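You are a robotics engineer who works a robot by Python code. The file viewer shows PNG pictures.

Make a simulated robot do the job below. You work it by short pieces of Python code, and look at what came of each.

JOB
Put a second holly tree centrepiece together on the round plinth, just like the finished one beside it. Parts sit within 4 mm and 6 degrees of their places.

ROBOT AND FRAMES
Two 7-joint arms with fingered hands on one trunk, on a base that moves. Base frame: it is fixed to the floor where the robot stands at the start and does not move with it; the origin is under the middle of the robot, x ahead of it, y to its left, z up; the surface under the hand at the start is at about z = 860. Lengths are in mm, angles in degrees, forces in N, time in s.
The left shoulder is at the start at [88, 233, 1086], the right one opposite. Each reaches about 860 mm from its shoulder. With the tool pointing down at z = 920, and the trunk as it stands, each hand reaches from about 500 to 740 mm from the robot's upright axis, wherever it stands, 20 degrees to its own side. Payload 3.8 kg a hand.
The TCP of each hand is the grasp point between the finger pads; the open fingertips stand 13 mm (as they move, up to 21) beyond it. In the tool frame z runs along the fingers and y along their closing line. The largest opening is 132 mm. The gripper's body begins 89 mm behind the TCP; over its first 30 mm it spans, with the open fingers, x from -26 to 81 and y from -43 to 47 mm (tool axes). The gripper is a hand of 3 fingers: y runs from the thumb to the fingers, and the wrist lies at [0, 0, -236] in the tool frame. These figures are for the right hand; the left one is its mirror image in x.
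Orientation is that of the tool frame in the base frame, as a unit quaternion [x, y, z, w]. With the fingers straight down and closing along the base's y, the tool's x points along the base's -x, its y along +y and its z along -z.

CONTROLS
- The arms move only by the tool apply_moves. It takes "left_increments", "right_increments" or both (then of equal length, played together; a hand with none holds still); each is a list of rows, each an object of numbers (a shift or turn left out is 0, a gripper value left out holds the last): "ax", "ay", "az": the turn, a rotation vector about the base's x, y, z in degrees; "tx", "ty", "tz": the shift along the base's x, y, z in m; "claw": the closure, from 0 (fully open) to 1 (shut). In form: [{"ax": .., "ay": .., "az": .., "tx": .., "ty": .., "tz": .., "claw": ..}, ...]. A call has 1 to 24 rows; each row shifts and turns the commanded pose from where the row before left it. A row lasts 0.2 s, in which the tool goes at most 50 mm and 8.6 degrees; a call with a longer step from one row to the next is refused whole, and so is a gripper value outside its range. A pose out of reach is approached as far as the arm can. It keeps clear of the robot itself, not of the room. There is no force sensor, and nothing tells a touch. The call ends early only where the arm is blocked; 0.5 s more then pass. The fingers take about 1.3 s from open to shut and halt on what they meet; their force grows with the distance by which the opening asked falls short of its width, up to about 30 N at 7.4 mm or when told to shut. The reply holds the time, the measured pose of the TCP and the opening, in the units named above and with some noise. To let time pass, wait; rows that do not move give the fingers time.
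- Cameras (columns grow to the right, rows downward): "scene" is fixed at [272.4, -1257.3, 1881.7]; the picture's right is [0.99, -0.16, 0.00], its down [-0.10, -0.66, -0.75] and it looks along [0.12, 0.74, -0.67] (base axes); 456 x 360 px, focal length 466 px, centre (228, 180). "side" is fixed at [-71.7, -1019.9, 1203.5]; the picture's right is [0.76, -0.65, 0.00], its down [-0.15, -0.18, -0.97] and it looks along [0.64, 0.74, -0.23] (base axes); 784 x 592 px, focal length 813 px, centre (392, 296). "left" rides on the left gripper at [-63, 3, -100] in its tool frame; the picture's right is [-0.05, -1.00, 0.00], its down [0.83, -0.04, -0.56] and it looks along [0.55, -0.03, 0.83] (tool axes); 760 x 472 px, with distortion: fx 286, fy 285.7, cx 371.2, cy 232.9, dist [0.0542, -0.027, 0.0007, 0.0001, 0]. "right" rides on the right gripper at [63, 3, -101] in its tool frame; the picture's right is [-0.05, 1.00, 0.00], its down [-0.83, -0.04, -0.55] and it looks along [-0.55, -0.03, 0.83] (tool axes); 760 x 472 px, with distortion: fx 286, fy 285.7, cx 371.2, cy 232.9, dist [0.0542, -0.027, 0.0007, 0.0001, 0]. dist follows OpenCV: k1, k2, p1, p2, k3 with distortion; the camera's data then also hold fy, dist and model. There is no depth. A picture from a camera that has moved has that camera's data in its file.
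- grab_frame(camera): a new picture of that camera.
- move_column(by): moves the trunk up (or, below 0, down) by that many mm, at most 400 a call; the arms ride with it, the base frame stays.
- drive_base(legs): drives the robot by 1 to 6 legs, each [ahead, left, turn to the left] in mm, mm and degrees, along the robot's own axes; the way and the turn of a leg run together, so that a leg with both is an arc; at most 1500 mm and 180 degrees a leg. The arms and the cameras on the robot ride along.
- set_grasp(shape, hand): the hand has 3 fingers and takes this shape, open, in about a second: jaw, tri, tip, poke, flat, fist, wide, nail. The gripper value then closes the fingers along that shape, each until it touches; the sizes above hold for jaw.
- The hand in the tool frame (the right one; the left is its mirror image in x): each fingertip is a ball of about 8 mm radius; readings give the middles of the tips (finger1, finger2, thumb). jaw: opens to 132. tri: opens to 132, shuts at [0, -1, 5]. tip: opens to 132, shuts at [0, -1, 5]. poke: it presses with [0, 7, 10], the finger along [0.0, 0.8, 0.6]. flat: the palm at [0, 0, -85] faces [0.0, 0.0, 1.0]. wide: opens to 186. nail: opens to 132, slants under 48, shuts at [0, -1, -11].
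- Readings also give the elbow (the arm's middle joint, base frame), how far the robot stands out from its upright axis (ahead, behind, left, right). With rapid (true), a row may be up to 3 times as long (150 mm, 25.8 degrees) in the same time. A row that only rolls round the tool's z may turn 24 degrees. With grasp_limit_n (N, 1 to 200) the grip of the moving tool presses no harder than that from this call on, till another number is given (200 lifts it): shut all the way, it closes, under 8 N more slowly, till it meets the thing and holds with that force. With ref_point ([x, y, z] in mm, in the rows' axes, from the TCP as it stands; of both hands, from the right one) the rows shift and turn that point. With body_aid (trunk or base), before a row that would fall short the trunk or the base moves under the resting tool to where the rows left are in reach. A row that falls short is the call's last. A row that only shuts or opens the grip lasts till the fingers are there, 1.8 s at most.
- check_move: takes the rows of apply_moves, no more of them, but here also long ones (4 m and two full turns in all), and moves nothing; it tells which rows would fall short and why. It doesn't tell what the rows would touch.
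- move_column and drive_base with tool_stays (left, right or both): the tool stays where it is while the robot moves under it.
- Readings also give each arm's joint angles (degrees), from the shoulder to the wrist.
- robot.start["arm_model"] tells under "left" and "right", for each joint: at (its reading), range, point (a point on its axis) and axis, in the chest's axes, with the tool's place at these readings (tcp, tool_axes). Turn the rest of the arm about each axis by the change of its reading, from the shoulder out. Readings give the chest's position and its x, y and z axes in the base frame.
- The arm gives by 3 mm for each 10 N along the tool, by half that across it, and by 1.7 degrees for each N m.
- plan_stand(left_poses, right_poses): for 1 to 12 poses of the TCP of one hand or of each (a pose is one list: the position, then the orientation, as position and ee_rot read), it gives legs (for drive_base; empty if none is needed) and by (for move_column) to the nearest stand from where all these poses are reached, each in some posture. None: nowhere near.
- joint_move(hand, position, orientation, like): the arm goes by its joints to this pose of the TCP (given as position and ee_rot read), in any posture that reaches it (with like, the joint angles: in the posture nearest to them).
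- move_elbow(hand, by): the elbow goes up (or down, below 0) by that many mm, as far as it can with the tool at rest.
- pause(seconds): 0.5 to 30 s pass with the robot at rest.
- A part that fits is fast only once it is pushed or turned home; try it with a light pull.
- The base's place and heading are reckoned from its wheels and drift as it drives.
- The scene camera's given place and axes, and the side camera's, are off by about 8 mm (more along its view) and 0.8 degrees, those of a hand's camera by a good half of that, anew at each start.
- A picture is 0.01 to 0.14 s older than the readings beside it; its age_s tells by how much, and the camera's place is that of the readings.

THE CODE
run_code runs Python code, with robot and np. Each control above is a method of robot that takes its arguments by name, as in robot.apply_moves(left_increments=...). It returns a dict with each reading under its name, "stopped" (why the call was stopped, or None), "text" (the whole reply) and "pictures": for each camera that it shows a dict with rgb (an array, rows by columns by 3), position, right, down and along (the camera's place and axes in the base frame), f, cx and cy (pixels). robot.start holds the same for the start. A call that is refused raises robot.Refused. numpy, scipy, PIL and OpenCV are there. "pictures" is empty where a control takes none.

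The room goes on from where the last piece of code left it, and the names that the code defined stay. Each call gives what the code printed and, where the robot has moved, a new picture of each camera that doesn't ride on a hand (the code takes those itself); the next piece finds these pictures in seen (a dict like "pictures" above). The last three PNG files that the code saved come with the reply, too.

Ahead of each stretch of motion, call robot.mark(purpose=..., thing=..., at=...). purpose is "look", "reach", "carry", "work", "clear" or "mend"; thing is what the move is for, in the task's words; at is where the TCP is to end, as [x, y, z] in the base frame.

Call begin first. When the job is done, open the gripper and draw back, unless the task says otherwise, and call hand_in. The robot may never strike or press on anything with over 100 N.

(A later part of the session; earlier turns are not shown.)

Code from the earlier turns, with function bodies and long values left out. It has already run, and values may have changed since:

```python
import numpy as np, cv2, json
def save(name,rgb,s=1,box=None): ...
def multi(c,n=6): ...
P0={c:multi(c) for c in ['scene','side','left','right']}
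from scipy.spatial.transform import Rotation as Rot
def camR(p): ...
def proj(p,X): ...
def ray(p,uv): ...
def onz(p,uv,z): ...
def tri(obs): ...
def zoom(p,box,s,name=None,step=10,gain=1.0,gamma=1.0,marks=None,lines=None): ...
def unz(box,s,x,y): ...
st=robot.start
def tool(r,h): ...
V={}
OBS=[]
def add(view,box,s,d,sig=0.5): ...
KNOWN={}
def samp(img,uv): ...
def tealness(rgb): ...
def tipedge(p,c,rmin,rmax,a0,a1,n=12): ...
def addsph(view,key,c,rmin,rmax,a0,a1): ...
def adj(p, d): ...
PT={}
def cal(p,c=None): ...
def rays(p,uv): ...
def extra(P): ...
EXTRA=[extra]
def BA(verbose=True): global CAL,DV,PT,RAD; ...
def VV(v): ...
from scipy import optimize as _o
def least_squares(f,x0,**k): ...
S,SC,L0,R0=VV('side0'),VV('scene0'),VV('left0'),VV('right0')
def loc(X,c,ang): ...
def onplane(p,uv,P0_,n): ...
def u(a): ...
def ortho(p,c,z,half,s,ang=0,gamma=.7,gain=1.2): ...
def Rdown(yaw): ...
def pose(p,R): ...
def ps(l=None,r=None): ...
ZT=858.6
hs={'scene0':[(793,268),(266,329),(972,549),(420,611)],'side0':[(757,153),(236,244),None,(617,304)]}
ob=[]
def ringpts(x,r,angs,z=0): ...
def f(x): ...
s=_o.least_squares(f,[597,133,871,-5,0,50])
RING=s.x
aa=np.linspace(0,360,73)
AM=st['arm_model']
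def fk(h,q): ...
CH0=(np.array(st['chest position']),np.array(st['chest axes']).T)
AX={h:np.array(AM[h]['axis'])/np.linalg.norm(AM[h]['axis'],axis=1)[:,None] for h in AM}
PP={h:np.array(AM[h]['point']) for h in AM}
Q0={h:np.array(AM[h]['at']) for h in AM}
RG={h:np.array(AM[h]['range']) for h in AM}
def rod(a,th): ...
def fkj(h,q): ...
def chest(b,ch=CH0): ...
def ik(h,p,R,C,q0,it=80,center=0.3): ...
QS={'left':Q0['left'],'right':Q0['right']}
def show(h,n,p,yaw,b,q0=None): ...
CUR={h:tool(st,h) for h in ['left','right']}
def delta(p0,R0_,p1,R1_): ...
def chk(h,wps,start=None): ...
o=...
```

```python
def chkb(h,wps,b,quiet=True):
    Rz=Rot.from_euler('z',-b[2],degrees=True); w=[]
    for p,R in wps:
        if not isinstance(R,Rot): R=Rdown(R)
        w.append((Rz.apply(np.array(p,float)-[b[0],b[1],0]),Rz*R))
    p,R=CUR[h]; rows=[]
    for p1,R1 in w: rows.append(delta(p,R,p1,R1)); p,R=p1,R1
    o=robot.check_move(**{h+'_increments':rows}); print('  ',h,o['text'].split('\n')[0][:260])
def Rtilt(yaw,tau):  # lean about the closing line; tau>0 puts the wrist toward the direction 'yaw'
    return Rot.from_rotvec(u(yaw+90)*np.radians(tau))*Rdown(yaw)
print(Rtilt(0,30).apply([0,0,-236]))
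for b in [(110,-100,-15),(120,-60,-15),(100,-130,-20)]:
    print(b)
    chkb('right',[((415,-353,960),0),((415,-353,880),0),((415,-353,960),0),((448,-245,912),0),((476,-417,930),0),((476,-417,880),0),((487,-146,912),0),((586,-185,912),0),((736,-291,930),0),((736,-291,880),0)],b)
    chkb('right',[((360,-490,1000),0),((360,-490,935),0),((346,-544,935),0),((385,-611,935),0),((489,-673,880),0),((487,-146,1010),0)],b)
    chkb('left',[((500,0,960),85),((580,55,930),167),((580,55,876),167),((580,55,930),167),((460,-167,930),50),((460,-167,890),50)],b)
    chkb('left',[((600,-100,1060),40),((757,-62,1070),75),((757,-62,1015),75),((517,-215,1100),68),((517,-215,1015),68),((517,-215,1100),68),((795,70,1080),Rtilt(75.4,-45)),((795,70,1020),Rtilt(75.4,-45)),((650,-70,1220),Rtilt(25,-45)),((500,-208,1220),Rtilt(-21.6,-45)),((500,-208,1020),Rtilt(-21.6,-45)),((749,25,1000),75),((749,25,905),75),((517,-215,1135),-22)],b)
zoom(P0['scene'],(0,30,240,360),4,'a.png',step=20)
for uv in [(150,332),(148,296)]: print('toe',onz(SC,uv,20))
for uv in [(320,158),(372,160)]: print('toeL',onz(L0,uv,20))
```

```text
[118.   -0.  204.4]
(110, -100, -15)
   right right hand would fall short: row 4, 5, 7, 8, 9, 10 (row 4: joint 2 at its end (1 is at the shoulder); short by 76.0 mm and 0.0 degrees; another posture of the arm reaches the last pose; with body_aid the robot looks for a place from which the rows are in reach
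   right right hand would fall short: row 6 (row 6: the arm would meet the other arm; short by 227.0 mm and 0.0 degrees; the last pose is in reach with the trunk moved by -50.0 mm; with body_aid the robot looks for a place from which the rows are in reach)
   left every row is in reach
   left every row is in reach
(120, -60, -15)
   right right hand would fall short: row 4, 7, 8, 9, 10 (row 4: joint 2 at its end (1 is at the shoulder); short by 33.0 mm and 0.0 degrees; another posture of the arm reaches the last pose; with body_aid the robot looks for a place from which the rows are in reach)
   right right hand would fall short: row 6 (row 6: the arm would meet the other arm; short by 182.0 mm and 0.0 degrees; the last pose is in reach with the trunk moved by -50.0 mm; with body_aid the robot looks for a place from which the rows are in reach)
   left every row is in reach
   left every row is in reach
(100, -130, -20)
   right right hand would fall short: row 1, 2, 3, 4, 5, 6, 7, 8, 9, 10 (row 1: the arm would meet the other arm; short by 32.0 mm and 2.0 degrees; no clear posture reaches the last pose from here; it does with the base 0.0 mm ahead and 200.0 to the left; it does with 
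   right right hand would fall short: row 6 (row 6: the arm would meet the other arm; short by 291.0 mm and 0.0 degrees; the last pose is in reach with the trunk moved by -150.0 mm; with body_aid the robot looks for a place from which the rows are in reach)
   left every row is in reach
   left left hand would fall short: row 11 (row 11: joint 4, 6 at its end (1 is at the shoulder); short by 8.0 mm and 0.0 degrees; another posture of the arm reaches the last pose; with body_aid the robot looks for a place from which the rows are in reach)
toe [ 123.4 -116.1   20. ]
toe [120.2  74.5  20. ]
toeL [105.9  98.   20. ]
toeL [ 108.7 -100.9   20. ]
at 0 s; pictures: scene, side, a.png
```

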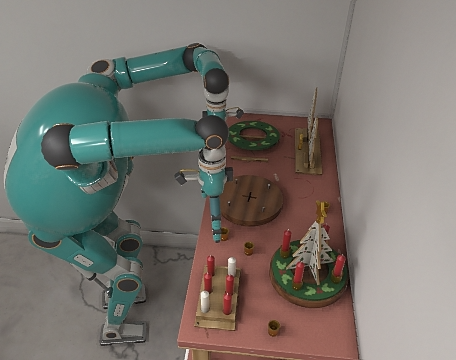

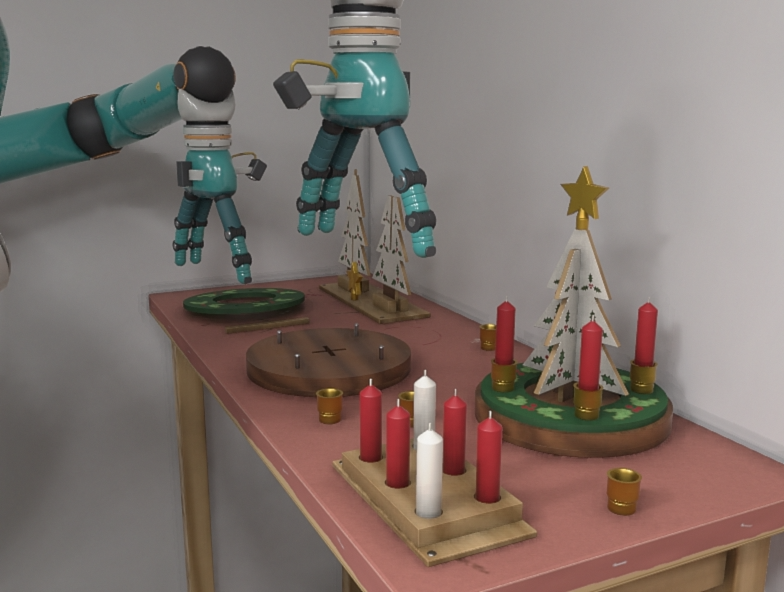

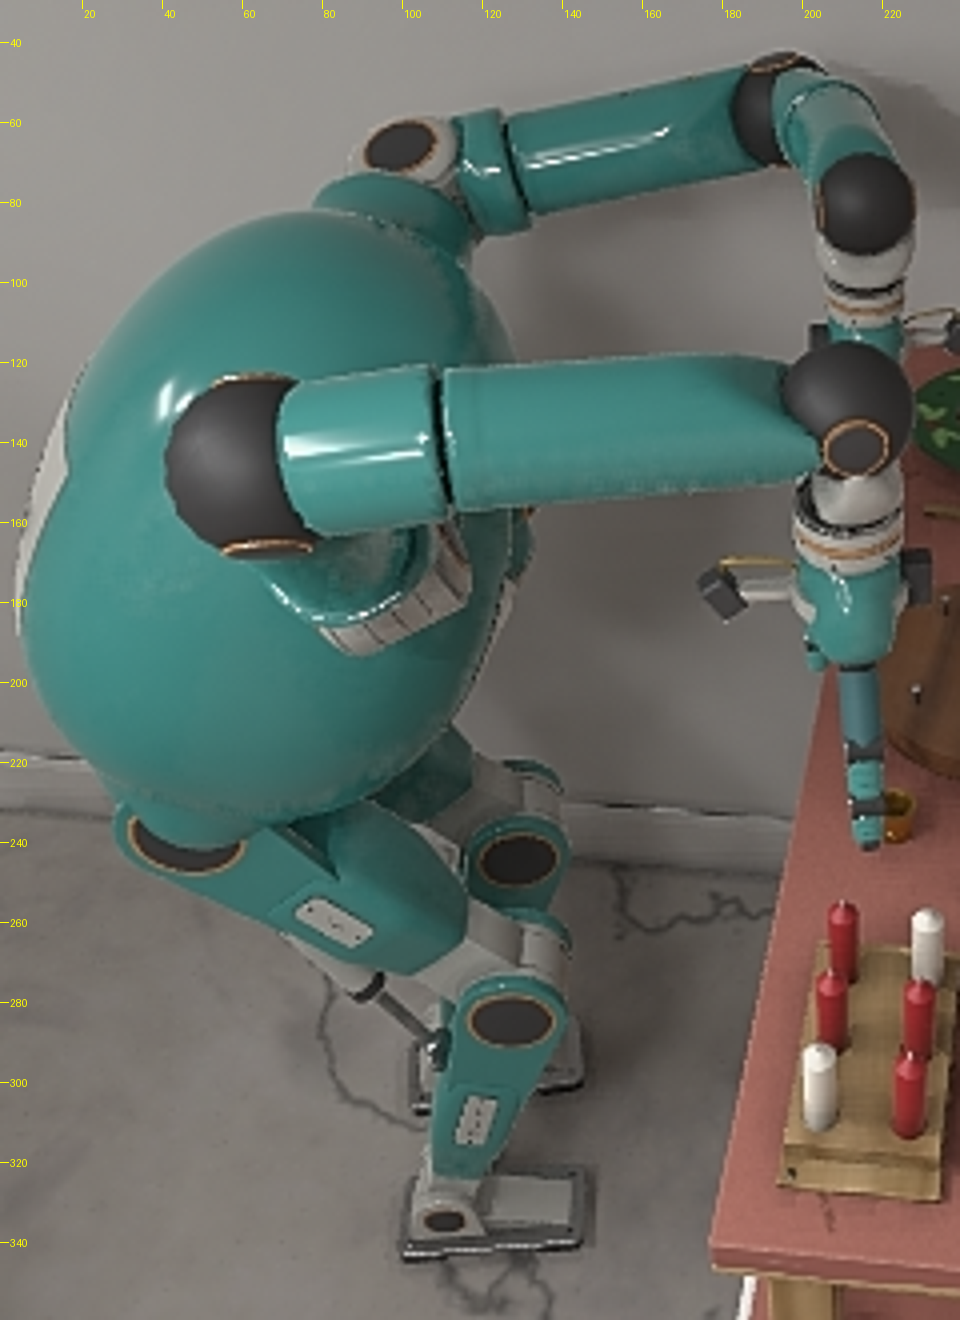

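```python
zoom(P0['left'],(180,100,300,400),4,'a.png',step=20)
zoom(P0['scene'],(300,0,380,140),8,'b.png',gamma=1.2,gain=1.5)
zoom(P0['side'],(130,60,460,320),4,'c.png',gamma=1.3,gain=1.8,step=20)
for uv in [(236,130),(229,300)]: print('floor',onz(L0,uv,0))
for uv in [(0,257),(100,228),(170,238)]: print('floorS',onz(SC,uv,0))
```

```text
floor [186.1 401.6   0. ]
floor [-720.2  629.1    0. ]
floorS [-626.2  442.2   -0. ]
floorS [-128.2  571.3    0. ]
floorS [246. 441.   0.]
at 0 s; pictures: a.png, b.png, c.png
```

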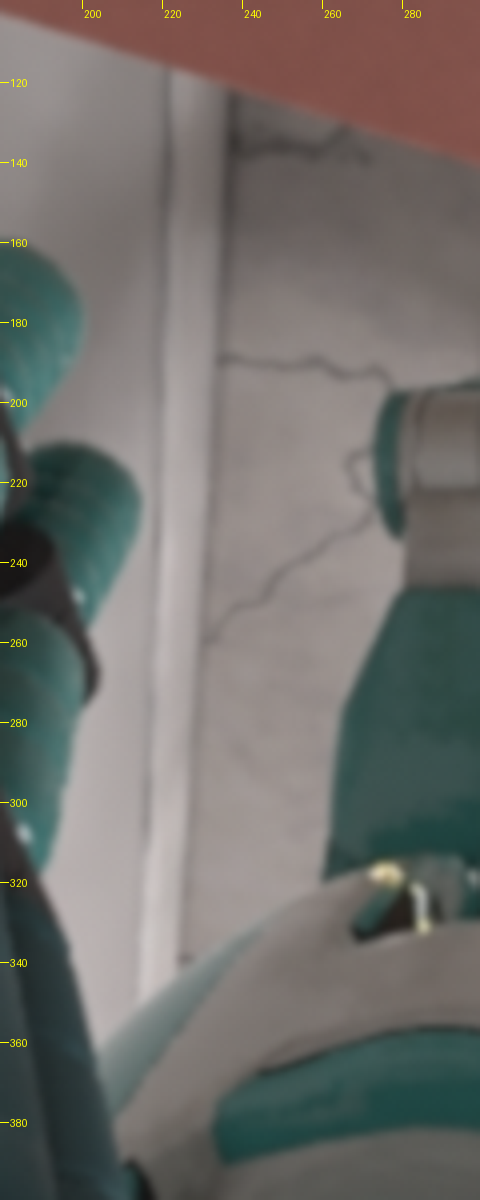

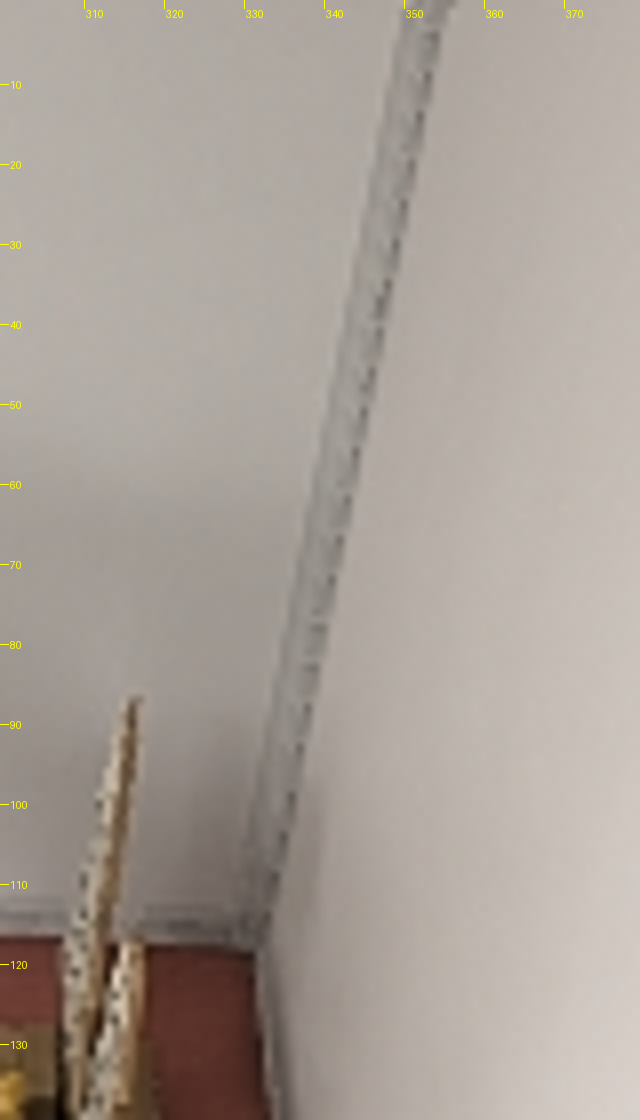

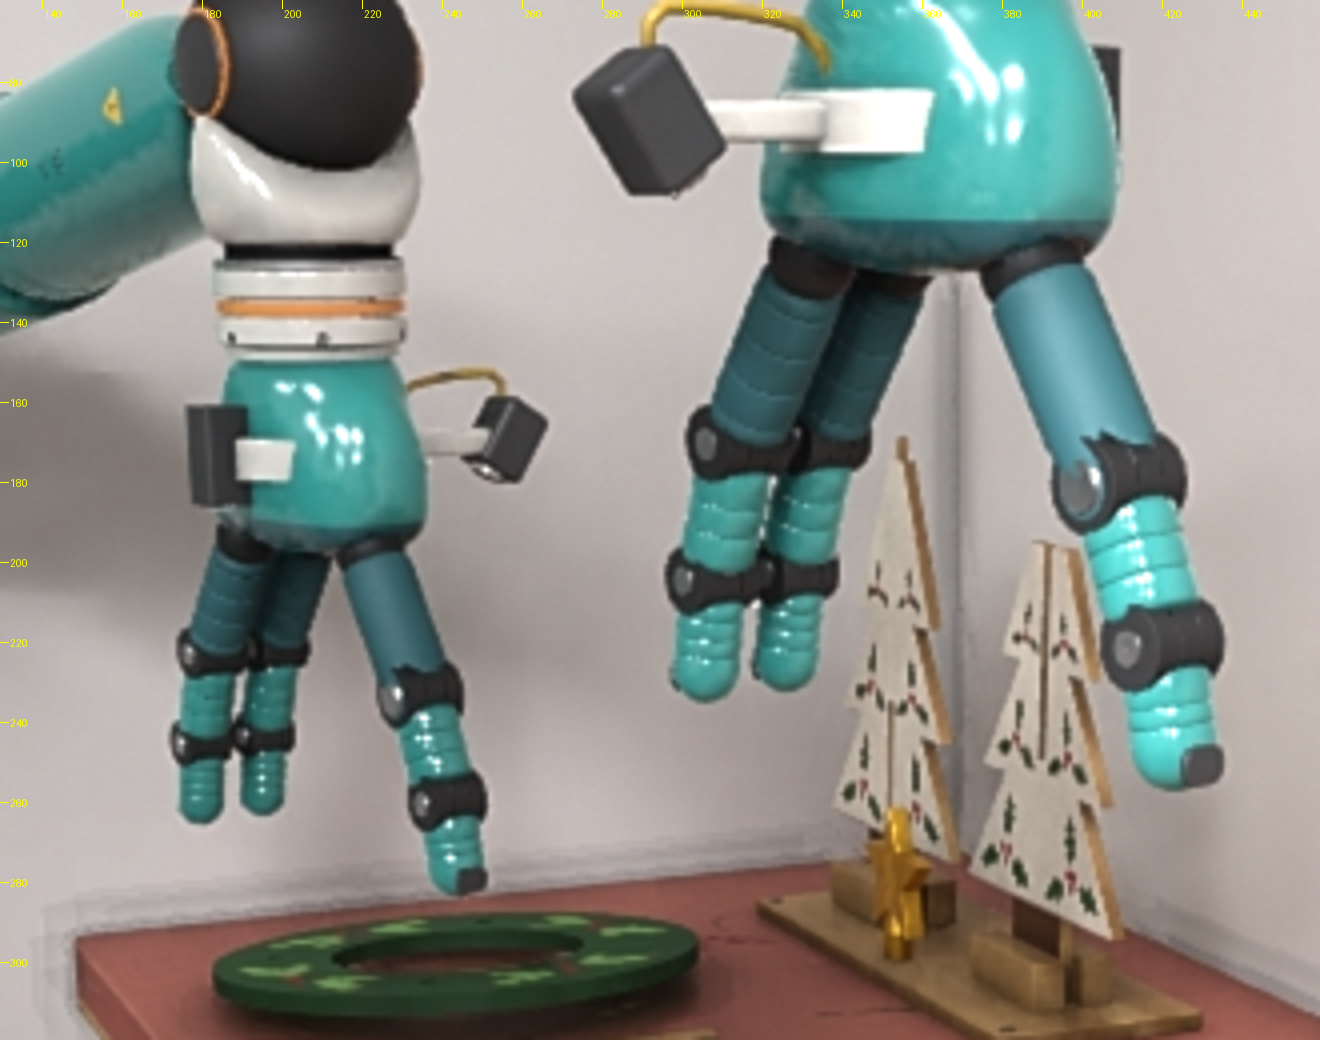

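```python
def solve(h,pt,Rt,q,it=30):
    for k in range(it):
        P,Rc,pts,J=fkj(h,q)
        e=np.concatenate([pt-P,200*Rot.from_matrix(Rt@Rc.T).as_rotvec()]); n=np.linalg.norm(e)
        if n<0.05: break
        q=q+np.degrees(J.T@np.linalg.solve(J@J.T+4*np.eye(6),e*min(1,60/n)))
    return q,n,pts,J
def family(h,p,R,b,q0,step=12,n=45):
    C=chest(b); pt=C[1].T@(np.asarray(p,float)-C[0]); Rt=C[1].T@R.as_matrix()
    q,e,pts,J=solve(h,pt,Rt,np.array(q0,float),100); out=[]
    if e>1: return []
    for sg in (1,-1):
        qq=q.copy(); prev=None; L=[]; JJ=J
        for i in range(n):
            nv=np.linalg.svd(JJ)[2][-1]
            if prev is None: nv=nv*sg*np.sign(nv[0])
            elif nv@prev<0: nv=-nv
            prev=nv; qq,e,pts,JJ=solve(h,pt,Rt,qq+step*nv)
            m=np.minimum(qq-RG[h][:,0],RG[h][:,1]-qq).min()
            L.append((qq.copy(),m,C[0]+C[1]@pts[3]))
            if m<-15: break
        out=out+L if sg==-1 else L[::-1]
    return out
for p,b in [((370,-471,1088),(0,0,0)),((586,-185,912),(0,0,0)),((415,-353,880),(0,0,0)),((489,-673,880),(0,0,0)),((586,-185,912),(120,-60,-10))]:
    print(p,b)
    for q,m,el in family('right',p,Rdown(0),b,Q0['right'])[::3]: print('  ',q.round(0),round(m),el.round(0))
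```

```text
(370, -471, 1088) (0, 0, 0)
   [ 186.  115. -125.  101.  -73.  121.  113.] -16 [ 128. -544. 1165.]
   [ 160.  114. -100.  102.  -71.  119.  113.] -4 [ 123. -544. 1172.]
   [134. 114. -76. 102. -68. 117. 112.] -2 [ 119. -542. 1178.]
   [108. 115. -51. 101. -66. 115. 111.] 0 [ 114. -540. 1186.]
   [ 81. 118. -28.  99. -62. 111. 109.] 4 [ 104. -533. 1203.]
   [ 58. 131. -19.  98. -52.  99. 100.] 16 [  80. -500. 1259.]
   [ 38. 154. -27.  97. -29.  81.  80.] -7 [  79. -404. 1344.]
(586, -185, 912) (0, 0, 0)
   [-24. 178.  24.  70. -17.  63. 106.] -31 [ 317. -255. 1258.]
(415, -353, 880) (0, 0, 0)
   [  3. 163. -11. 117. -18.  38.  89.] -16 [ 211. -340. 1335.]
   [  6. 149.  -2. 117. -42.  45. 109.] -2 [ 194. -408. 1310.]
   [ -1. 128.  19. 117. -64.  64. 126.] 19 [ 178. -492. 1235.]
   [-21. 120.  44. 116. -72.  73. 130.] 27 [ 176. -515. 1195.]
   [-45. 118.  70. 115. -76.  77. 131.] 21 [ 176. -523. 1175.]
   [-70. 118.  96. 115. -79.  81. 132.] -4 [ 176. -527. 1160.]
(489, -673, 880) (0, 0, 0)
   [-82. 136. 106.  23. -80.  90.  57.] -16 [ 255. -487. 1109.]
   [-74. 135.  78.  23. -60.  87.  56.] -8 [ 257. -484. 1119.]
   [-65. 137.  50.  23. -39.  83.  53.] 1 [ 262. -479. 1127.]
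   [-60. 140.  23.  24. -16.  81.  49.] 6 [ 269. -471. 1134.]
   [-58. 145.  -2.  24.   8.  81.  44.] 2 [ 280. -460. 1135.]
   [-61. 152. -33.  24.  43.  84.  37.] -5 [ 293. -447. 1126.]
   [-67. 155. -56.  23.  70.  89.  34.] -8 [ 299. -442. 1113.]
   [-74. 157. -78.  23.  96.  94.  34.] -10 [ 300. -442. 1098.]
   [ -81.  157. -101.   23.  123.   99.   35.] -15 [ 297. -446. 1085.]
(586, -185, 912) (120, -60, -10)
   [-11. 188.  32.  91. -14.  53. 116.] -41 [ 354. -291. 1304.]
at 0 s; pictures: none, as the robot has not moved
```

```python
from scipy.spatial.transform import Slerp
CMD={h:[tool(st,h)[0],tool(st,h)[1],0.0] for h in ['left','right']}
LAST=st
def claw_of(w): return float(np.clip(1-w/132.,0,1))
def make_rows(h,wps,v=36,w=7.5,blend=25,claw=None,cspan=(0,1),nmin=2,n=None,vend=None):
    # wps: list of (pos,Rot); rounded polyline, eased at both ends
    p0,R0_,c0=CMD[h]
    P=[np.array(p0,float)]+[np.array(a,float) for a,b in wps]; Rs=[R0_]
    for a,b in wps: Rs.append(Rs[-1] if b is None else (b if isinstance(b,Rot) else Rdown(b)))
    L=[max(np.linalg.norm(P[i+1]-P[i]),np.degrees((Rs[i+1]*Rs[i].inv()).magnitude())*v/w,1e-3) for i in range(len(wps))]
    s=np.concatenate([[0],np.cumsum(L)]); sl=Slerp(s,Rot.concatenate(Rs))
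    def lin(t): return np.array([np.interp(t,s,[p[k] for p in P]) for k in range(3)])
    def at(t):
        p=lin(t)
        for i in range(1,len(P)-1):
            b=min(blend,L[i-1]/2,L[i]/2)
            if abs(t-s[i])<b:
                x=(t-s[i]+b)/(2*b); p=(1-x)**2*lin(s[i]-b)+2*x*(1-x)*P[i]+x*x*lin(s[i]+b)
        return p,sl(min(max(t,0),s[-1]))
    def prof(n):
        k=np.arange(n); return np.minimum(1,np.minimum((k+1)/2.6,(n-k)/2.9))
    if n is None:
        n=nmin
        while s[-1]*prof(n).max()/prof(n).sum()>v: n+=1
    ts=np.cumsum(prof(n))/prof(n).sum()*s[-1]
    rows=[]; p,R=P[0],Rs[0]
    for i,t in enumerate(ts):
        p1,R1=at(t); r=delta(p,R,p1,R1); p,R=p1,R1
        if claw is not None:
            x=np.clip(((i+1)/n-cspan[0])/(cspan[1]-cspan[0]),0,1)
            if x>0: r['claw']=float(c0+(claw-c0)*x)
        rows.append(r)
    return rows,[p,R,c0 if claw is None else claw]
def report(r,hs):
    for h in hs:
        p,R=tool(r,h); e=np.degrees((R*CMD[h][1].inv()).as_rotvec())
        print(h,'at',p,'err',p-CMD[h][0],'rot err',e.round(2).tolist(),'w',r[h+'_grip_width'],'elbow',r[h+'_elbow'],'q',np.round(r[h+'_joint angles']).tolist()); print('   tips',r[h+'_fingertips'])
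    if r['stopped']: print('STOPPED',r['stopped'],r['text'])
    print('t',r['clock'],'chest',r['chest position'])
def play(rowsd,ends,**kw):
    global LAST
    n=max(len(x) for x in rowsd.values())
    for h in rowsd: rowsd[h]=rowsd[h]+[{'tx':0.0}]*(n-len(rowsd[h]))
    for i in range(0,n,24):
        r=robot.apply_moves(**{h+'_increments':x[i:i+24] for h,x in rowsd.items()},**kw); LAST=r
        if r['stopped'] or 'short' in r['text']: print(r['text']); break
    for h in ends: CMD[h]=ends[h]
    report(r,list(rowsd)); return r
def go(h,wps,kw=None,check=True,**k):
    rows,end=make_rows(h,wps,**k)
    if check and len(rows)<=24:
        o=robot.check_move(**{h+'_increments':rows})
        if 'every row is in reach' not in o['text']: print('NOT MOVED:',o['text']); return None
    return play({h:rows},{h:end},**(kw or {}))
def grip(h,claw,lim=None):
    kw={} if lim is None else dict(grasp_limit_n=lim)
    return play({h:[{'claw':float(claw)}]},{h:[CMD[h][0],CMD[h][1],claw]},**kw)
def snap(name,cam,n=4):
    rs=[robot.grab_frame(camera=cam) for i in range(n)]; ps_=[r['pictures'][cam] for r in rs]
    p=dict(ps_[-1]); p['rgb']=np.mean([q['rgb'].astype(float) for q in ps_],0); p['cam']=cam
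    for k in ['position','right','down','along']: p[k]=np.mean([q[k] for q in ps_],0)
    U,_,Vt=np.linalg.svd(camR(p)); p['right'],p['down'],p['along']=U@Vt
    p['keys']=list(rs[-1].keys()); p['last']=LAST
    V[name]=p; return VV(name)
def mark(purpose,thing,at): robot.mark(purpose=purpose,thing=thing,at=[float(x) for x in at])
def ringR(x): return Rot.from_rotvec(np.radians([x[3],x[4],0]))
def ring_grasp(x,dz=0):
    a=x[5]-135; Rt=ringR(x)
    return x[:3]+Rt.apply(74.2*u(a)+[0,0,2+dz]),Rt*Rdown(a+90)
p,R=ring_grasp(RING,62); print(p,R.as_euler('xyz',degrees=True))
mark('reach','holly ring',ring_grasp(RING)[0])
r=go('left',[(p,R)],claw=claw_of(70))
Lv=snap('left1','left'); snap('side1','side'); snap('scene1','scene'); print(Lv['keys'])
aa=np.linspace(0,360,73)
zoom(Lv,(0,0,760,472),2,'a.png',step=40,gamma=.8,lines=[proj(Lv,ringpts(RING,99,aa)),proj(Lv,ringpts(RING,51,aa))],marks=proj(Lv,ringpts(RING,75.2,np.array([0,90,180,270.]))))
```

```text
[605.2  60.1 943.9] [-175.1   -1.7 -174.5]
left at [607.8  60.3 944.8] err [2.6 0.2 0.9] rot err [-0.15, 0.23, 0.04] w 73.6 elbow [406.3, 292.2, 1119.9] q [118.0, 41.0, -66.0, 65.0, -84.0, 98.0, -33.0]
   tips [[-12.5, 43.8, 4.9], [11.8, 43.4, 4.8], [0.2, -46.5, 4.2]]
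t 2.3 chest [40.8, 0.7, 1073.2]
['stopped', 'text', 'taken', 'pictures']
at 2 s; pictures: scene, side, a.png
```

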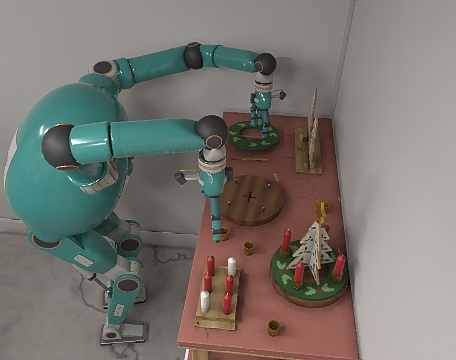

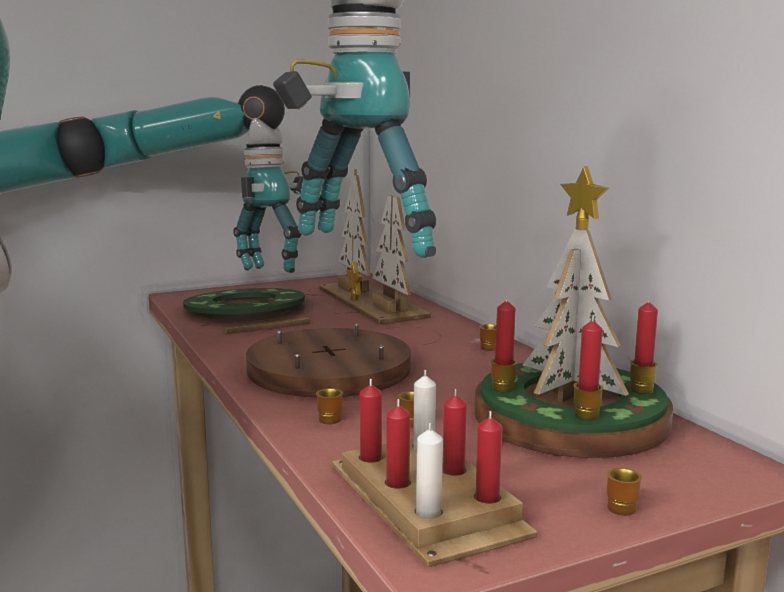

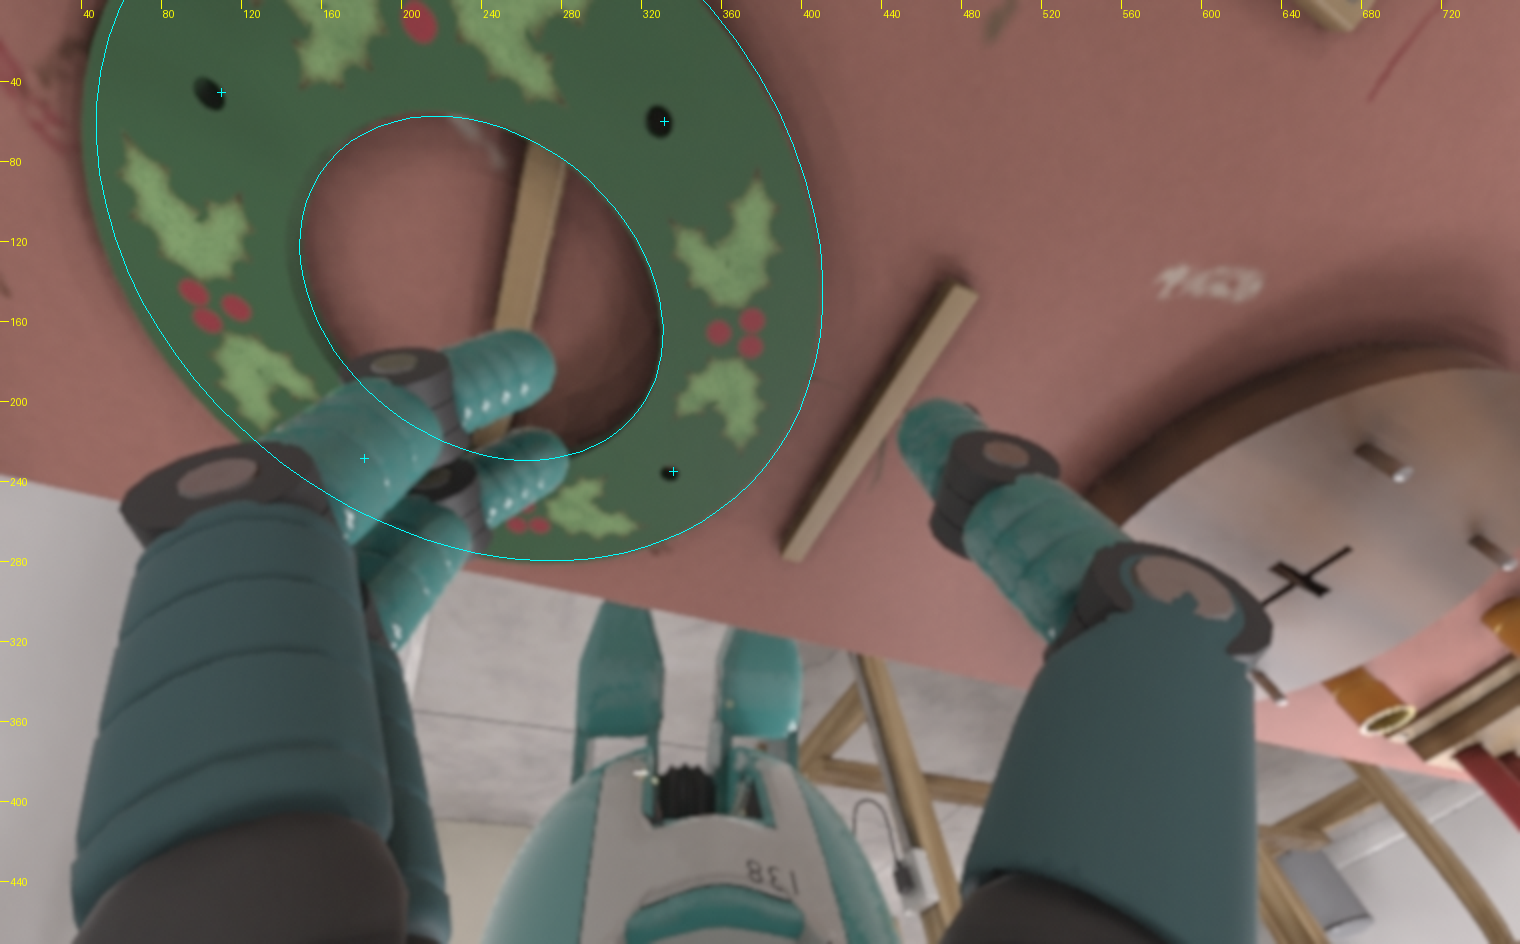

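```python
print(LAST['pictures'].keys(), LAST['text'])
MOUNT={}
def mount_from(r,h):
    p,R=tool(r,h); c=r['pictures'][h]
    return R.inv().apply(c['position']-p), R.as_matrix().T@camR(c).T
for h in ['left','right']:
    p,R=tool(st,h); c=P0[h]; print(R.inv().apply(c['position']-p).round(2).tolist(), (R.as_matrix().T@camR(c).T).T.round(4).tolist())
    if h in LAST['pictures']:
        a,b=mount_from(LAST,h); print(a.round(2).tolist(),b.T.round(4).tolist())
print([robot.grab_frame(camera='left')['pictures']['left']['position'].tolist() for i in range(6)])
zoom(Lv,(600,190,760,380),7,'a.png',gamma=.8)
zoom(V['side1'],(215,200,330,290),10,'b.png',gamma=.8)
def blob(p,uv,r=9,dark=True,chan=1):
    img=np.asarray(p['rgb'],float)[...,chan]; uv=np.array(uv,float)
    for it in range(4):
        x0,y0=np.round(uv).astype(int); ys,xs=np.mgrid[y0-r:y0+r+1,x0-r:x0+r+1]
        W=img[np.clip(ys,0,img.shape[0]-1),np.clip(xs,0,img.shape[1]-1)]; rr=np.hypot(xs-uv[0],ys-uv[1])
        bg=np.median(W[(rr>r-1.5)&(rr<=r+.5)]); D=(bg-W) if dark else (W-bg); D=D*(rr<=r)
        w_=np.clip((D/D.max()-.25)/.3,0,1); uv=np.array([(w_*xs).sum(),(w_*ys).sum()])/w_.sum()
    return uv,np.sqrt(w_.sum()/np.pi)
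for g,r_ in [((104,46),13),((329,60),12),((334,236),8)]: print(blob(Lv,g,r_))
```

```text
dict_keys([]) clock: 2.3
left_position: [607.8, 60.3, 944.8]
left_ee_rot: [-0.049, 0.998, -0.045, -0.015]
left_grip_width: 73.6
left_shape: jaw
left_fingertips: [[-12.5, 43.8, 4.9], [11.8, 43.4, 4.8], [0.2, -46.5, 4.2]]
left_joint angles: [118.0, 40.9, -66.2, 65.0, -84.0, 98.3, -32.9]
left_elbow: [406.3, 292.2, 1119.9]
right_position: [370.0, -471.4, 1088.1]
right_ee_rot: [0.001, 1.0, 0.0, 0.001]
right_grip_width: 131.7
right_shape: jaw
right_fingertips: [[12.4, 73.8, 5.0], [-12.1, 73.5, 5.4], [-0.1, -75.8, 3.7]]
right_joint angles: [47.2, 142.8, -21.8, 96.6, -41.6, 89.4, 90.6]
right_elbow: [72.4, -454.0, 1306.6]
left joints allow a turn about the tool's z of: [140.0, -200.0]
trunk travel left (down, up): [-375.0, 107.0]
robot x, y, heading: [2.2, 3.3, 0.1]
stands out: [697.0, 280.0, 361.0, 558.0]
chest position: [40.8, 0.7, 1073.2]
chest axes: [[0.8918, 0.0, -0.4525], [0.0, 1.0, 0.0], [0.4525, 0.0, 0.8918]]
[-62.2, 3.0, -99.59] [[-0.0527, -0.9986, -0.0015], [0.8296, -0.043, -0.5567], [0.5558, -0.0306, 0.8307]]
[62.3, 2.38, -101.02] [[-0.0516, 0.9987, 0.0011], [-0.8311, -0.0423, -0.5544], [-0.5537, -0.0296, 0.8322]]
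[[670.5, 80.0, 1041.6], [670.5, 80.0, 1041.6], [670.5, 80.0, 1041.6], [670.5, 80.0, 1041.6], [670.5, 80.0, 1041.6], [670.5, 80.0, 1041.6]]
(array([104.4,  46.7]), np.float64(7.6698138924015025))
(array([329. ,  60.4]), np.float64(7.622019528421074))
(array([334.3, 236.4]), np.float64(4.192266932005439))
at 2 s; pictures: a.png, b.png
```

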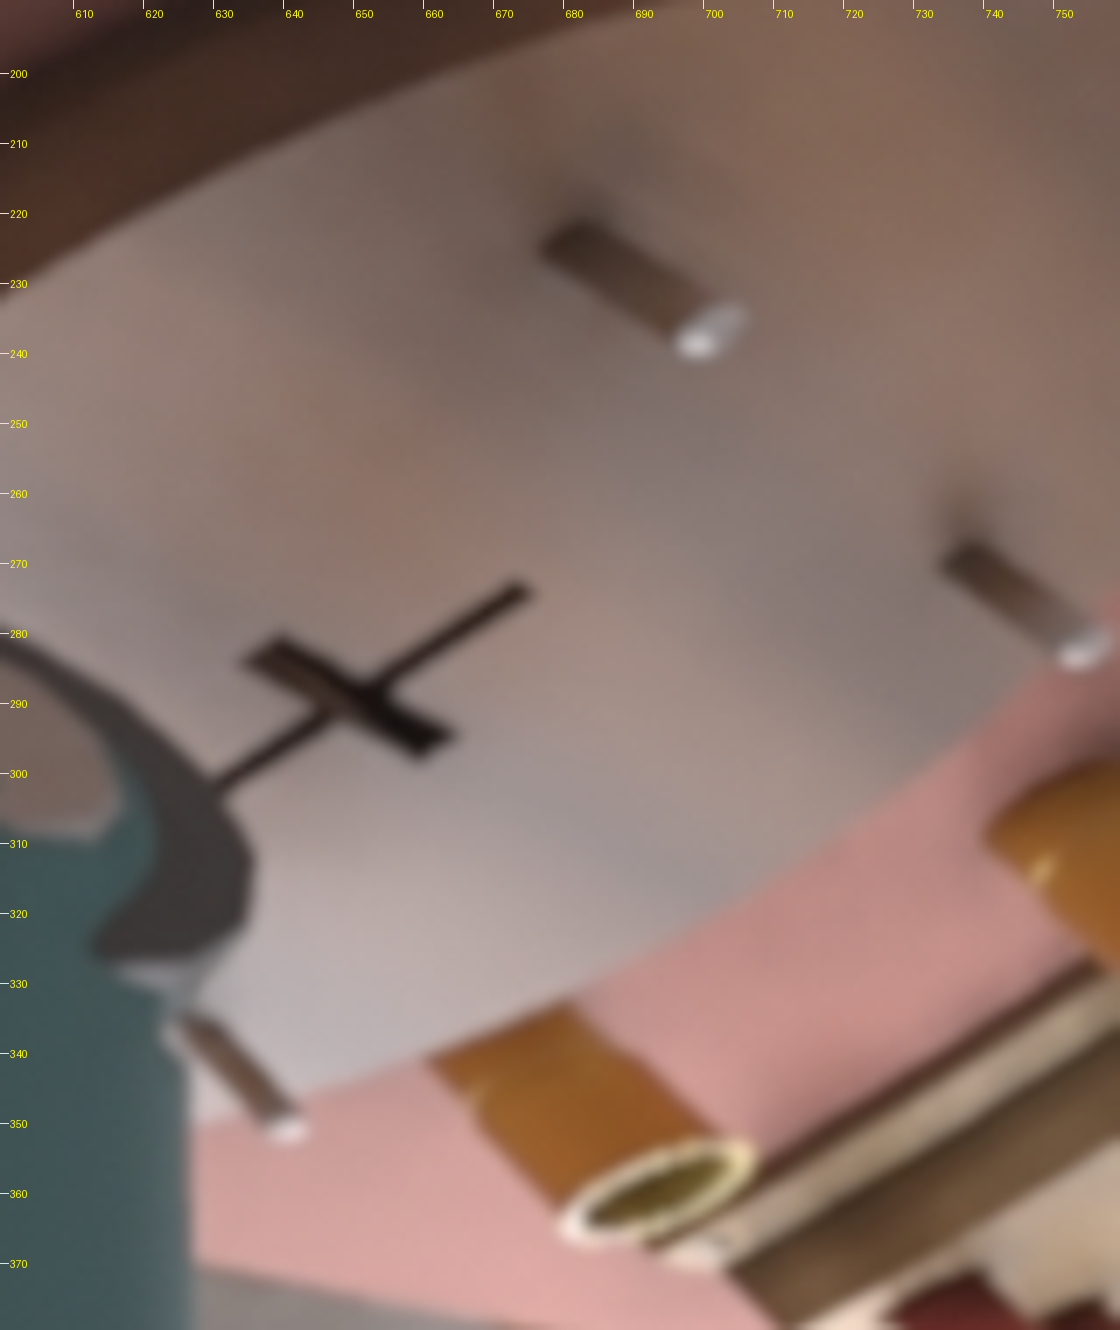

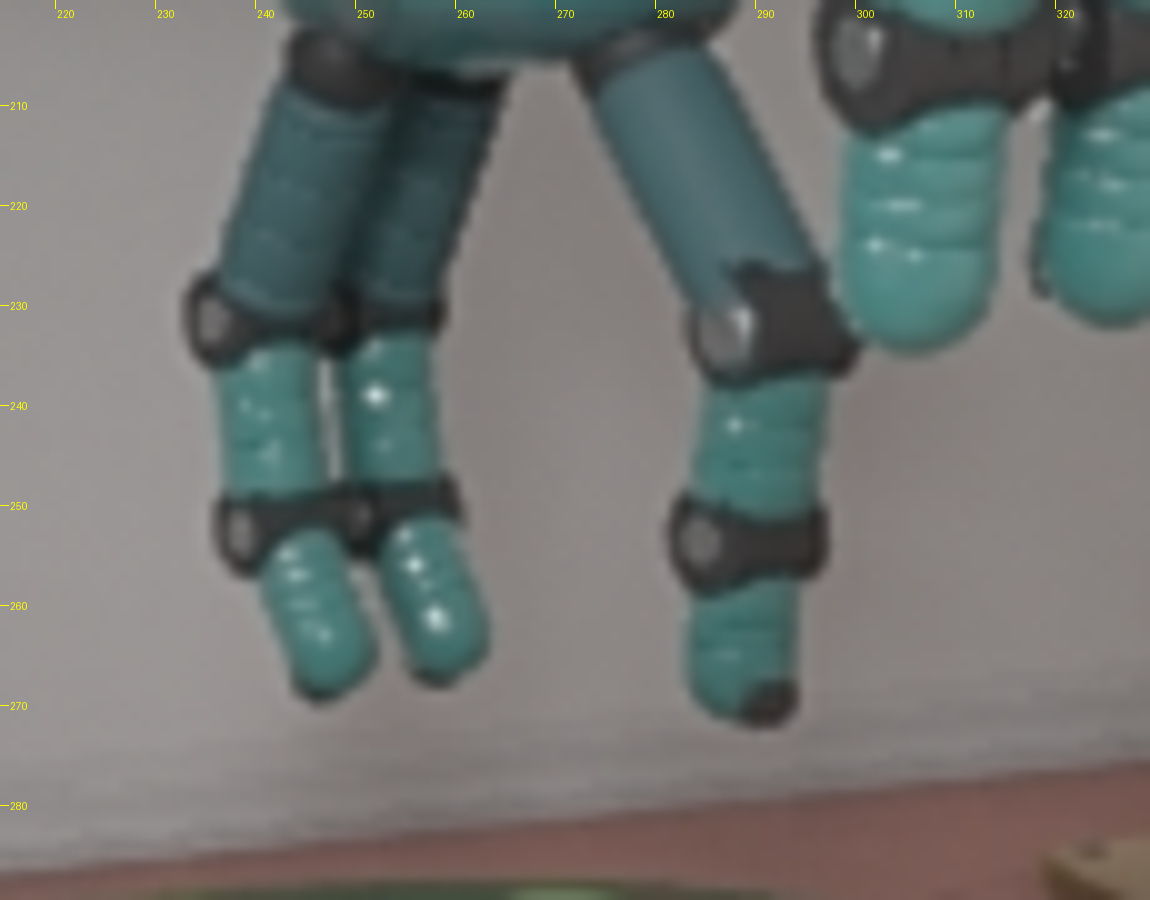

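```python
def addpx(view,d,sig=.4):
    for k,uv in d.items(): OBS.append((view,k,np.array(uv,float),sig))
add('left1',(600,190),7,dict(pNE=(711,331),bNE=(574,242),pSE=(1082,645),bSE=(966,562),pSW=(285,1126),cross=(350,698),cup1=(657,1192)),.7)
addpx('left1',dict(h0=(104.4,46.7),h3=(329.0,60.4),h2=(334.3,236.4)),.3)
add('scene0',(222,112),20,dict(h0=(793,268),h1=(266,329),h3=(972,549),h2=(420,611)),.3)
add('side0',(175,275),10,dict(h0=(757,153),h1=(236,244),h2=(617,304)),.4)
def extra2(P):
    h=[P['h%d'%i] for i in range(4)]; rp=np.linalg.norm((P['pNW']-P['cross'])[:2])
    r=list((h[0]+h[2]-h[1]-h[3])/.1)
    r+=[(np.linalg.norm(h[0]-h[2])-2*rp)/.2,(np.linalg.norm(h[1]-h[3])-2*rp)/.2,((h[0]-h[2])@(h[1]-h[3]))/150/.1]
    return r
EXTRA.append(extra2)
for i,X in enumerate(ringpts(RING,75.2,np.array([0,90,180,270.]))): PT['h%d'%i]=X
def addtips(view,h,r,spec):
    p,R=tool(r,h); m=[]
    for i,a in spec.items():
        k=f'{h}{i}_{view}'; KNOWN[k]=p+R.apply(r[h+'_fingertips'][i])
        c=proj(VV(view),KNOWN[k])[0]; m+=list(addsph(view,k,c,*a))
    return m
m=addtips('left1','left',LAST,{0:(10,30,270,400),1:(8,26,280,400),2:(10,30,160,280)})
BA()
H=np.array([PT['h%d'%i] for i in range(4)])
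s=_o.least_squares(lambda x:(ringpts(x,75.1,np.array([0,90,180,270.]))-H).ravel(),RING); RING=s.x; print('RING',RING)
Lv=VV('left1')
zoom(Lv,(20,0,520,300),3,'a.png',step=40,gamma=.8,lines=[proj(Lv,ringpts(RING,99,aa)),proj(Lv,ringpts(RING,51,aa))]+[proj(Lv,h+3.5*np.array([u(a) for a in aa])) for h in H],marks=m)
```

```text
scene0 rms 0.18 {}
side0 rms 0.17 {}
right0 rms 0.3 {}
left0 rms 0.29 {}
left1 rms 0.31 {}
 sph side0 left1_0 -0.72 0.27 [ 0.4 -0.5  0.1]
 sph side0 left0_0 -0.34 0.34 [-0.2 -0.1  0.1]
 sph side0 left2_0 -0.17 0.18 [ 0.  -0.   0.2]
 sph side0 right0_0 0.24 0.12 [ 0.5 -0.3 -0.2]
 sph side0 right1_0 -0.12 0.11 [-0.3  0.  -0.1]
 sph side0 right2_0 0.02 0.13 [-0.1  0.1 -0.1]
 sph right0 right0_0 0.02 0.25 [ 0.5 -0.3 -0.2]
 sph right0 right1_0 0.09 0.11 [-0.3  0.  -0.1]
 sph right0 right2_0 0.05 0.16 [-0.1  0.1 -0.1]
 sph left0 left0_0 0.08 0.12 [-0.2 -0.1  0.1]
 sph left0 left1_0 0.25 0.13 [ 0.4 -0.5  0.1]
 sph left0 left2_0 -0.03 0.22 [ 0.  -0.   0.2]
 sph left1 left0_left1 -0.07 0.23 [-0.4  0.   0.2]
 sph left1 left1_left1 -0.05 0.27 [ 0.2  0.3 -0.1]
 sph left1 left2_left1 0.16 0.37 [-0.2  0.8 -0.2]
rad [7.4 8.8]
scene [ 3.2 -6.4 -4.5  0.4  0.4 -0.3] [3.7 4.  4.3 0.1 0.1 0.2]
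side [-3.  -0.2 -5.4 -0.5  0.2 -0.2] [1.2 1.1 2.4 0.1 0.1 0.1]
left [ 4.2  0.6 -2.8 -0.3 -0.3 -0.1] [0.6 0.6 0.7 0.2 0.1 0.1]
right [ 1.1 -2.5  2.6  0.3 -0.3 -0.5] [0.7 0.7 0.8 0.2 0.1 0.1]
R1 [ 360.5 -490.1  956.3] [0.6 0.6 0.7]
R2 [ 346.1 -543.4  956.3] [0.7 0.7 0.7]
R3 [ 399.4 -557.9  956.3] [0.7 0.7 0.7]
R4 [ 385.4 -611.2  956.3] [0.8 0.9 0.7]
W1 [ 332.1 -596.   956.2] [0.7 0.8 0.7]
bNE [ 585.9 -185.6  883. ] [0.5 0.6 0.6]
bNW [ 487.1 -146.3  883. ] [0.4 0.5 0.6]
bSE [ 546.7 -284.5  883. ] [0.6 0.6 0.6]
bSW [ 447.8 -245.   882.9] [0.5 0.5 0.6]
cross [ 516.9 -215.3  882.9] [0.5 0.5 0.6]
cs1 [ 309.1 -624.7  865.3] [0.9 0.9 0.9]
cs2 [ 353.6 -455.7  865.3] [0.8 0.7 0.9]
cup1 [ 415.3 -353.   890. ] [0.6 0.7 0.7]
cup2 [ 476.6 -417.   890. ] [1.  0.8 0.7]
cup3 [ 737.1 -290.7  890. ] [1.9 1.5 0.7]
cup4 [ 488.8 -673.2  890. ] [1.4 1.3 0.7]
h0 [644.5 185.9 869. ] [0.6 0.6 0.8]
h1 [538.7 175.4 871.9] [0.6 0.5 0.9]
h2 [549.4  70.  880.4] [0.5 0.5 0.7]
h3 [655.2  80.4 877.5] [0.5 0.5 1. ]
k1 [ 300.1 -630.5  864.3] [0.9 0.9 0.9]
k2 [ 348.1 -446.8  864.4] [0.8 0.7 0.9]
m1 [ 567.5 -466.7  995. ] [1.6 1.6 0.9]
m2 [ 572.9 -573.2  995. ] [1.7 1.5 0.9]
m3 [ 678.9 -568.6  995. ] [2.  1.6 0.9]
pNE [ 585.9 -185.6  898.7] [0.5 0.6 0.6]
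pNW [ 487.1 -146.3  898.6] [0.4 0.5 0.6]
pSE [ 546.7 -284.5  898.6] [0.6 0.6 0.6]
pSW [ 447.8 -245.   898.7] [0.5 0.5 0.6]
ts1 [711.6 -91.  866. ] [1.8 2.3 1.3]
ts2 [772.7 142.8 866. ] [2.  2.8 1.3]
RING [597.  127.9 874.7  -4.7   1.1  50.7]
at 2 s; pictures: a.png
```

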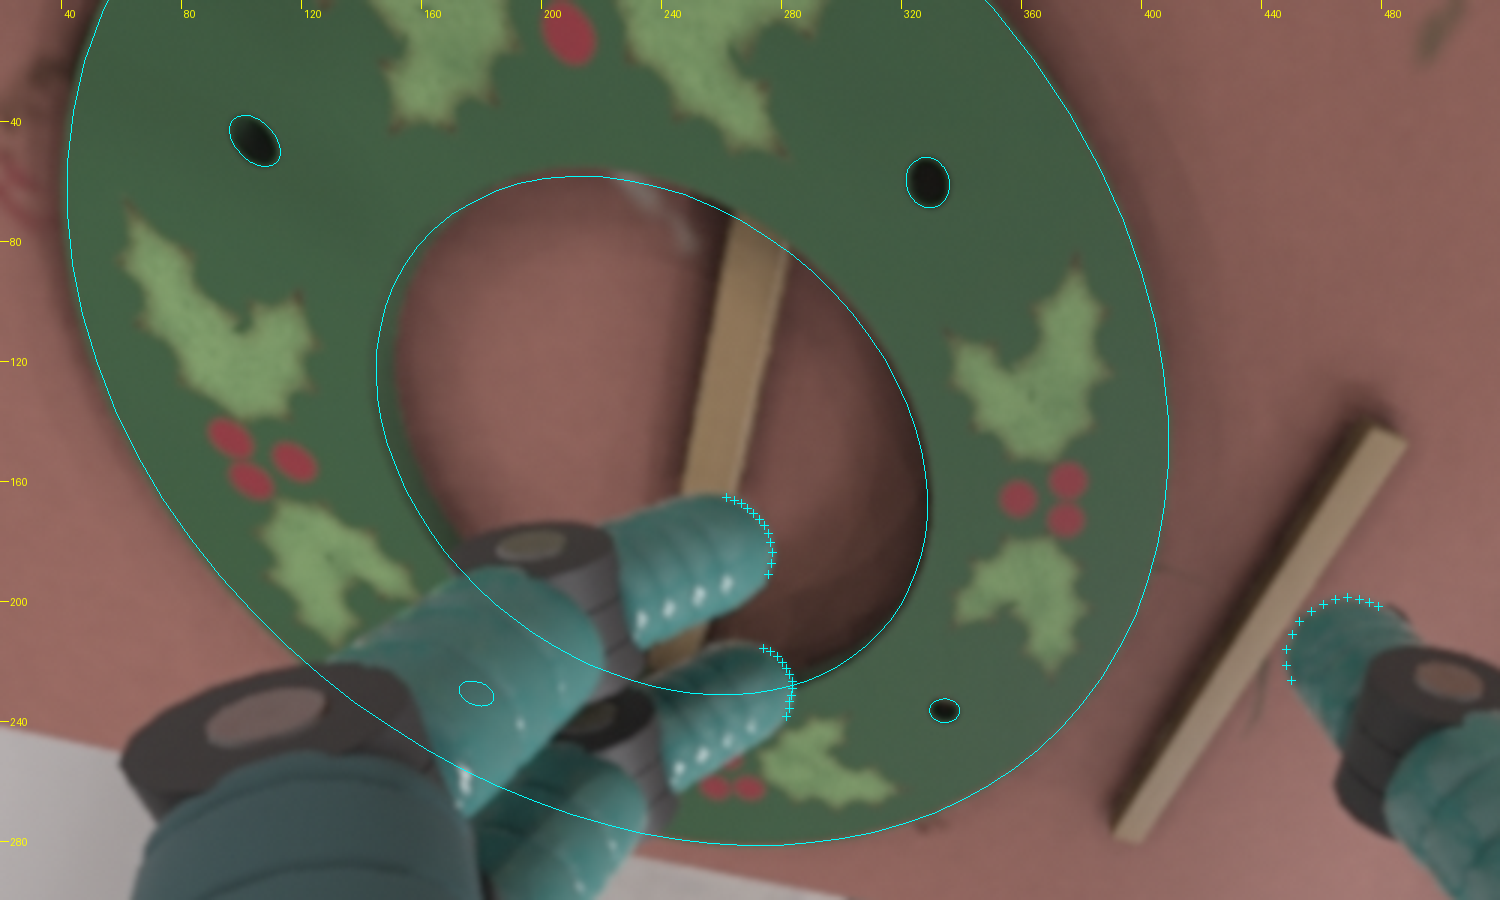

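```python
def offs(h):
    p,R=tool(LAST,h); return p-CMD[h][0], R*CMD[h][1].inv()
def comp(h,p,R,rot=True):
    dp,dR=offs(h)
    if not isinstance(R,Rot): R=Rdown(R)
    return np.asarray(p,float)-dp,(dR.inv()*R if rot else R)
pg,Rg=ring_grasp(RING,-0.7)
r=go('left',[comp('left',pg,Rg)],v=22)
print('want',pg,'got',tool(LAST,'left')[0])
if np.linalg.norm(tool(LAST,'left')[0]-pg)<2.5:
    r=grip('left',1.0)
Lv=snap('left2','left'); Sv=snap('side2','side')
zoom(Lv,(0,0,760,472),2,'a.png',step=40,gamma=.8,lines=[proj(Lv,ringpts(RING,99,aa)),proj(Lv,ringpts(RING,51,aa))],marks=proj(Lv,ringpts(RING,75.1,np.array([0,90,180,270.]))))
zoom(Sv,(175,250,320,340),10,'b.png',gamma=.7)
```

```text
left at [602.5  55.  881.5] err [0.6 0.8 0.5] rot err [-0.19, 0.03, -0.14] w 69.3 elbow [405.3, 294.9, 1088.8] q [112.0, 40.0, -68.0, 69.0, -87.0, 92.0, -31.0]
   tips [[-11.8, 42.2, 5.3], [12.1, 42.4, 3.9], [-0.2, -44.6, 4.1]]
t 3.7 chest [40.8, 0.7, 1073.2]
want [604.4  54.4 881.9] got [602.5  55.  881.5]
left at [602.5  54.9 881.4] err [0.6 0.7 0.4] rot err [-0.19, 0.03, -0.14] w 44.6 elbow [405.3, 293.9, 1086.7] q [112.0, 40.0, -68.0, 69.0, -87.0, 92.0, -31.0]
   tips [[-12.1, 29.7, 4.9], [12.1, 29.5, 4.6], [0.1, -29.9, 2.9]]
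t 5.2 chest [40.9, 0.6, 1073.2]
at 5 s; pictures: scene, side, a.png, b.png
```

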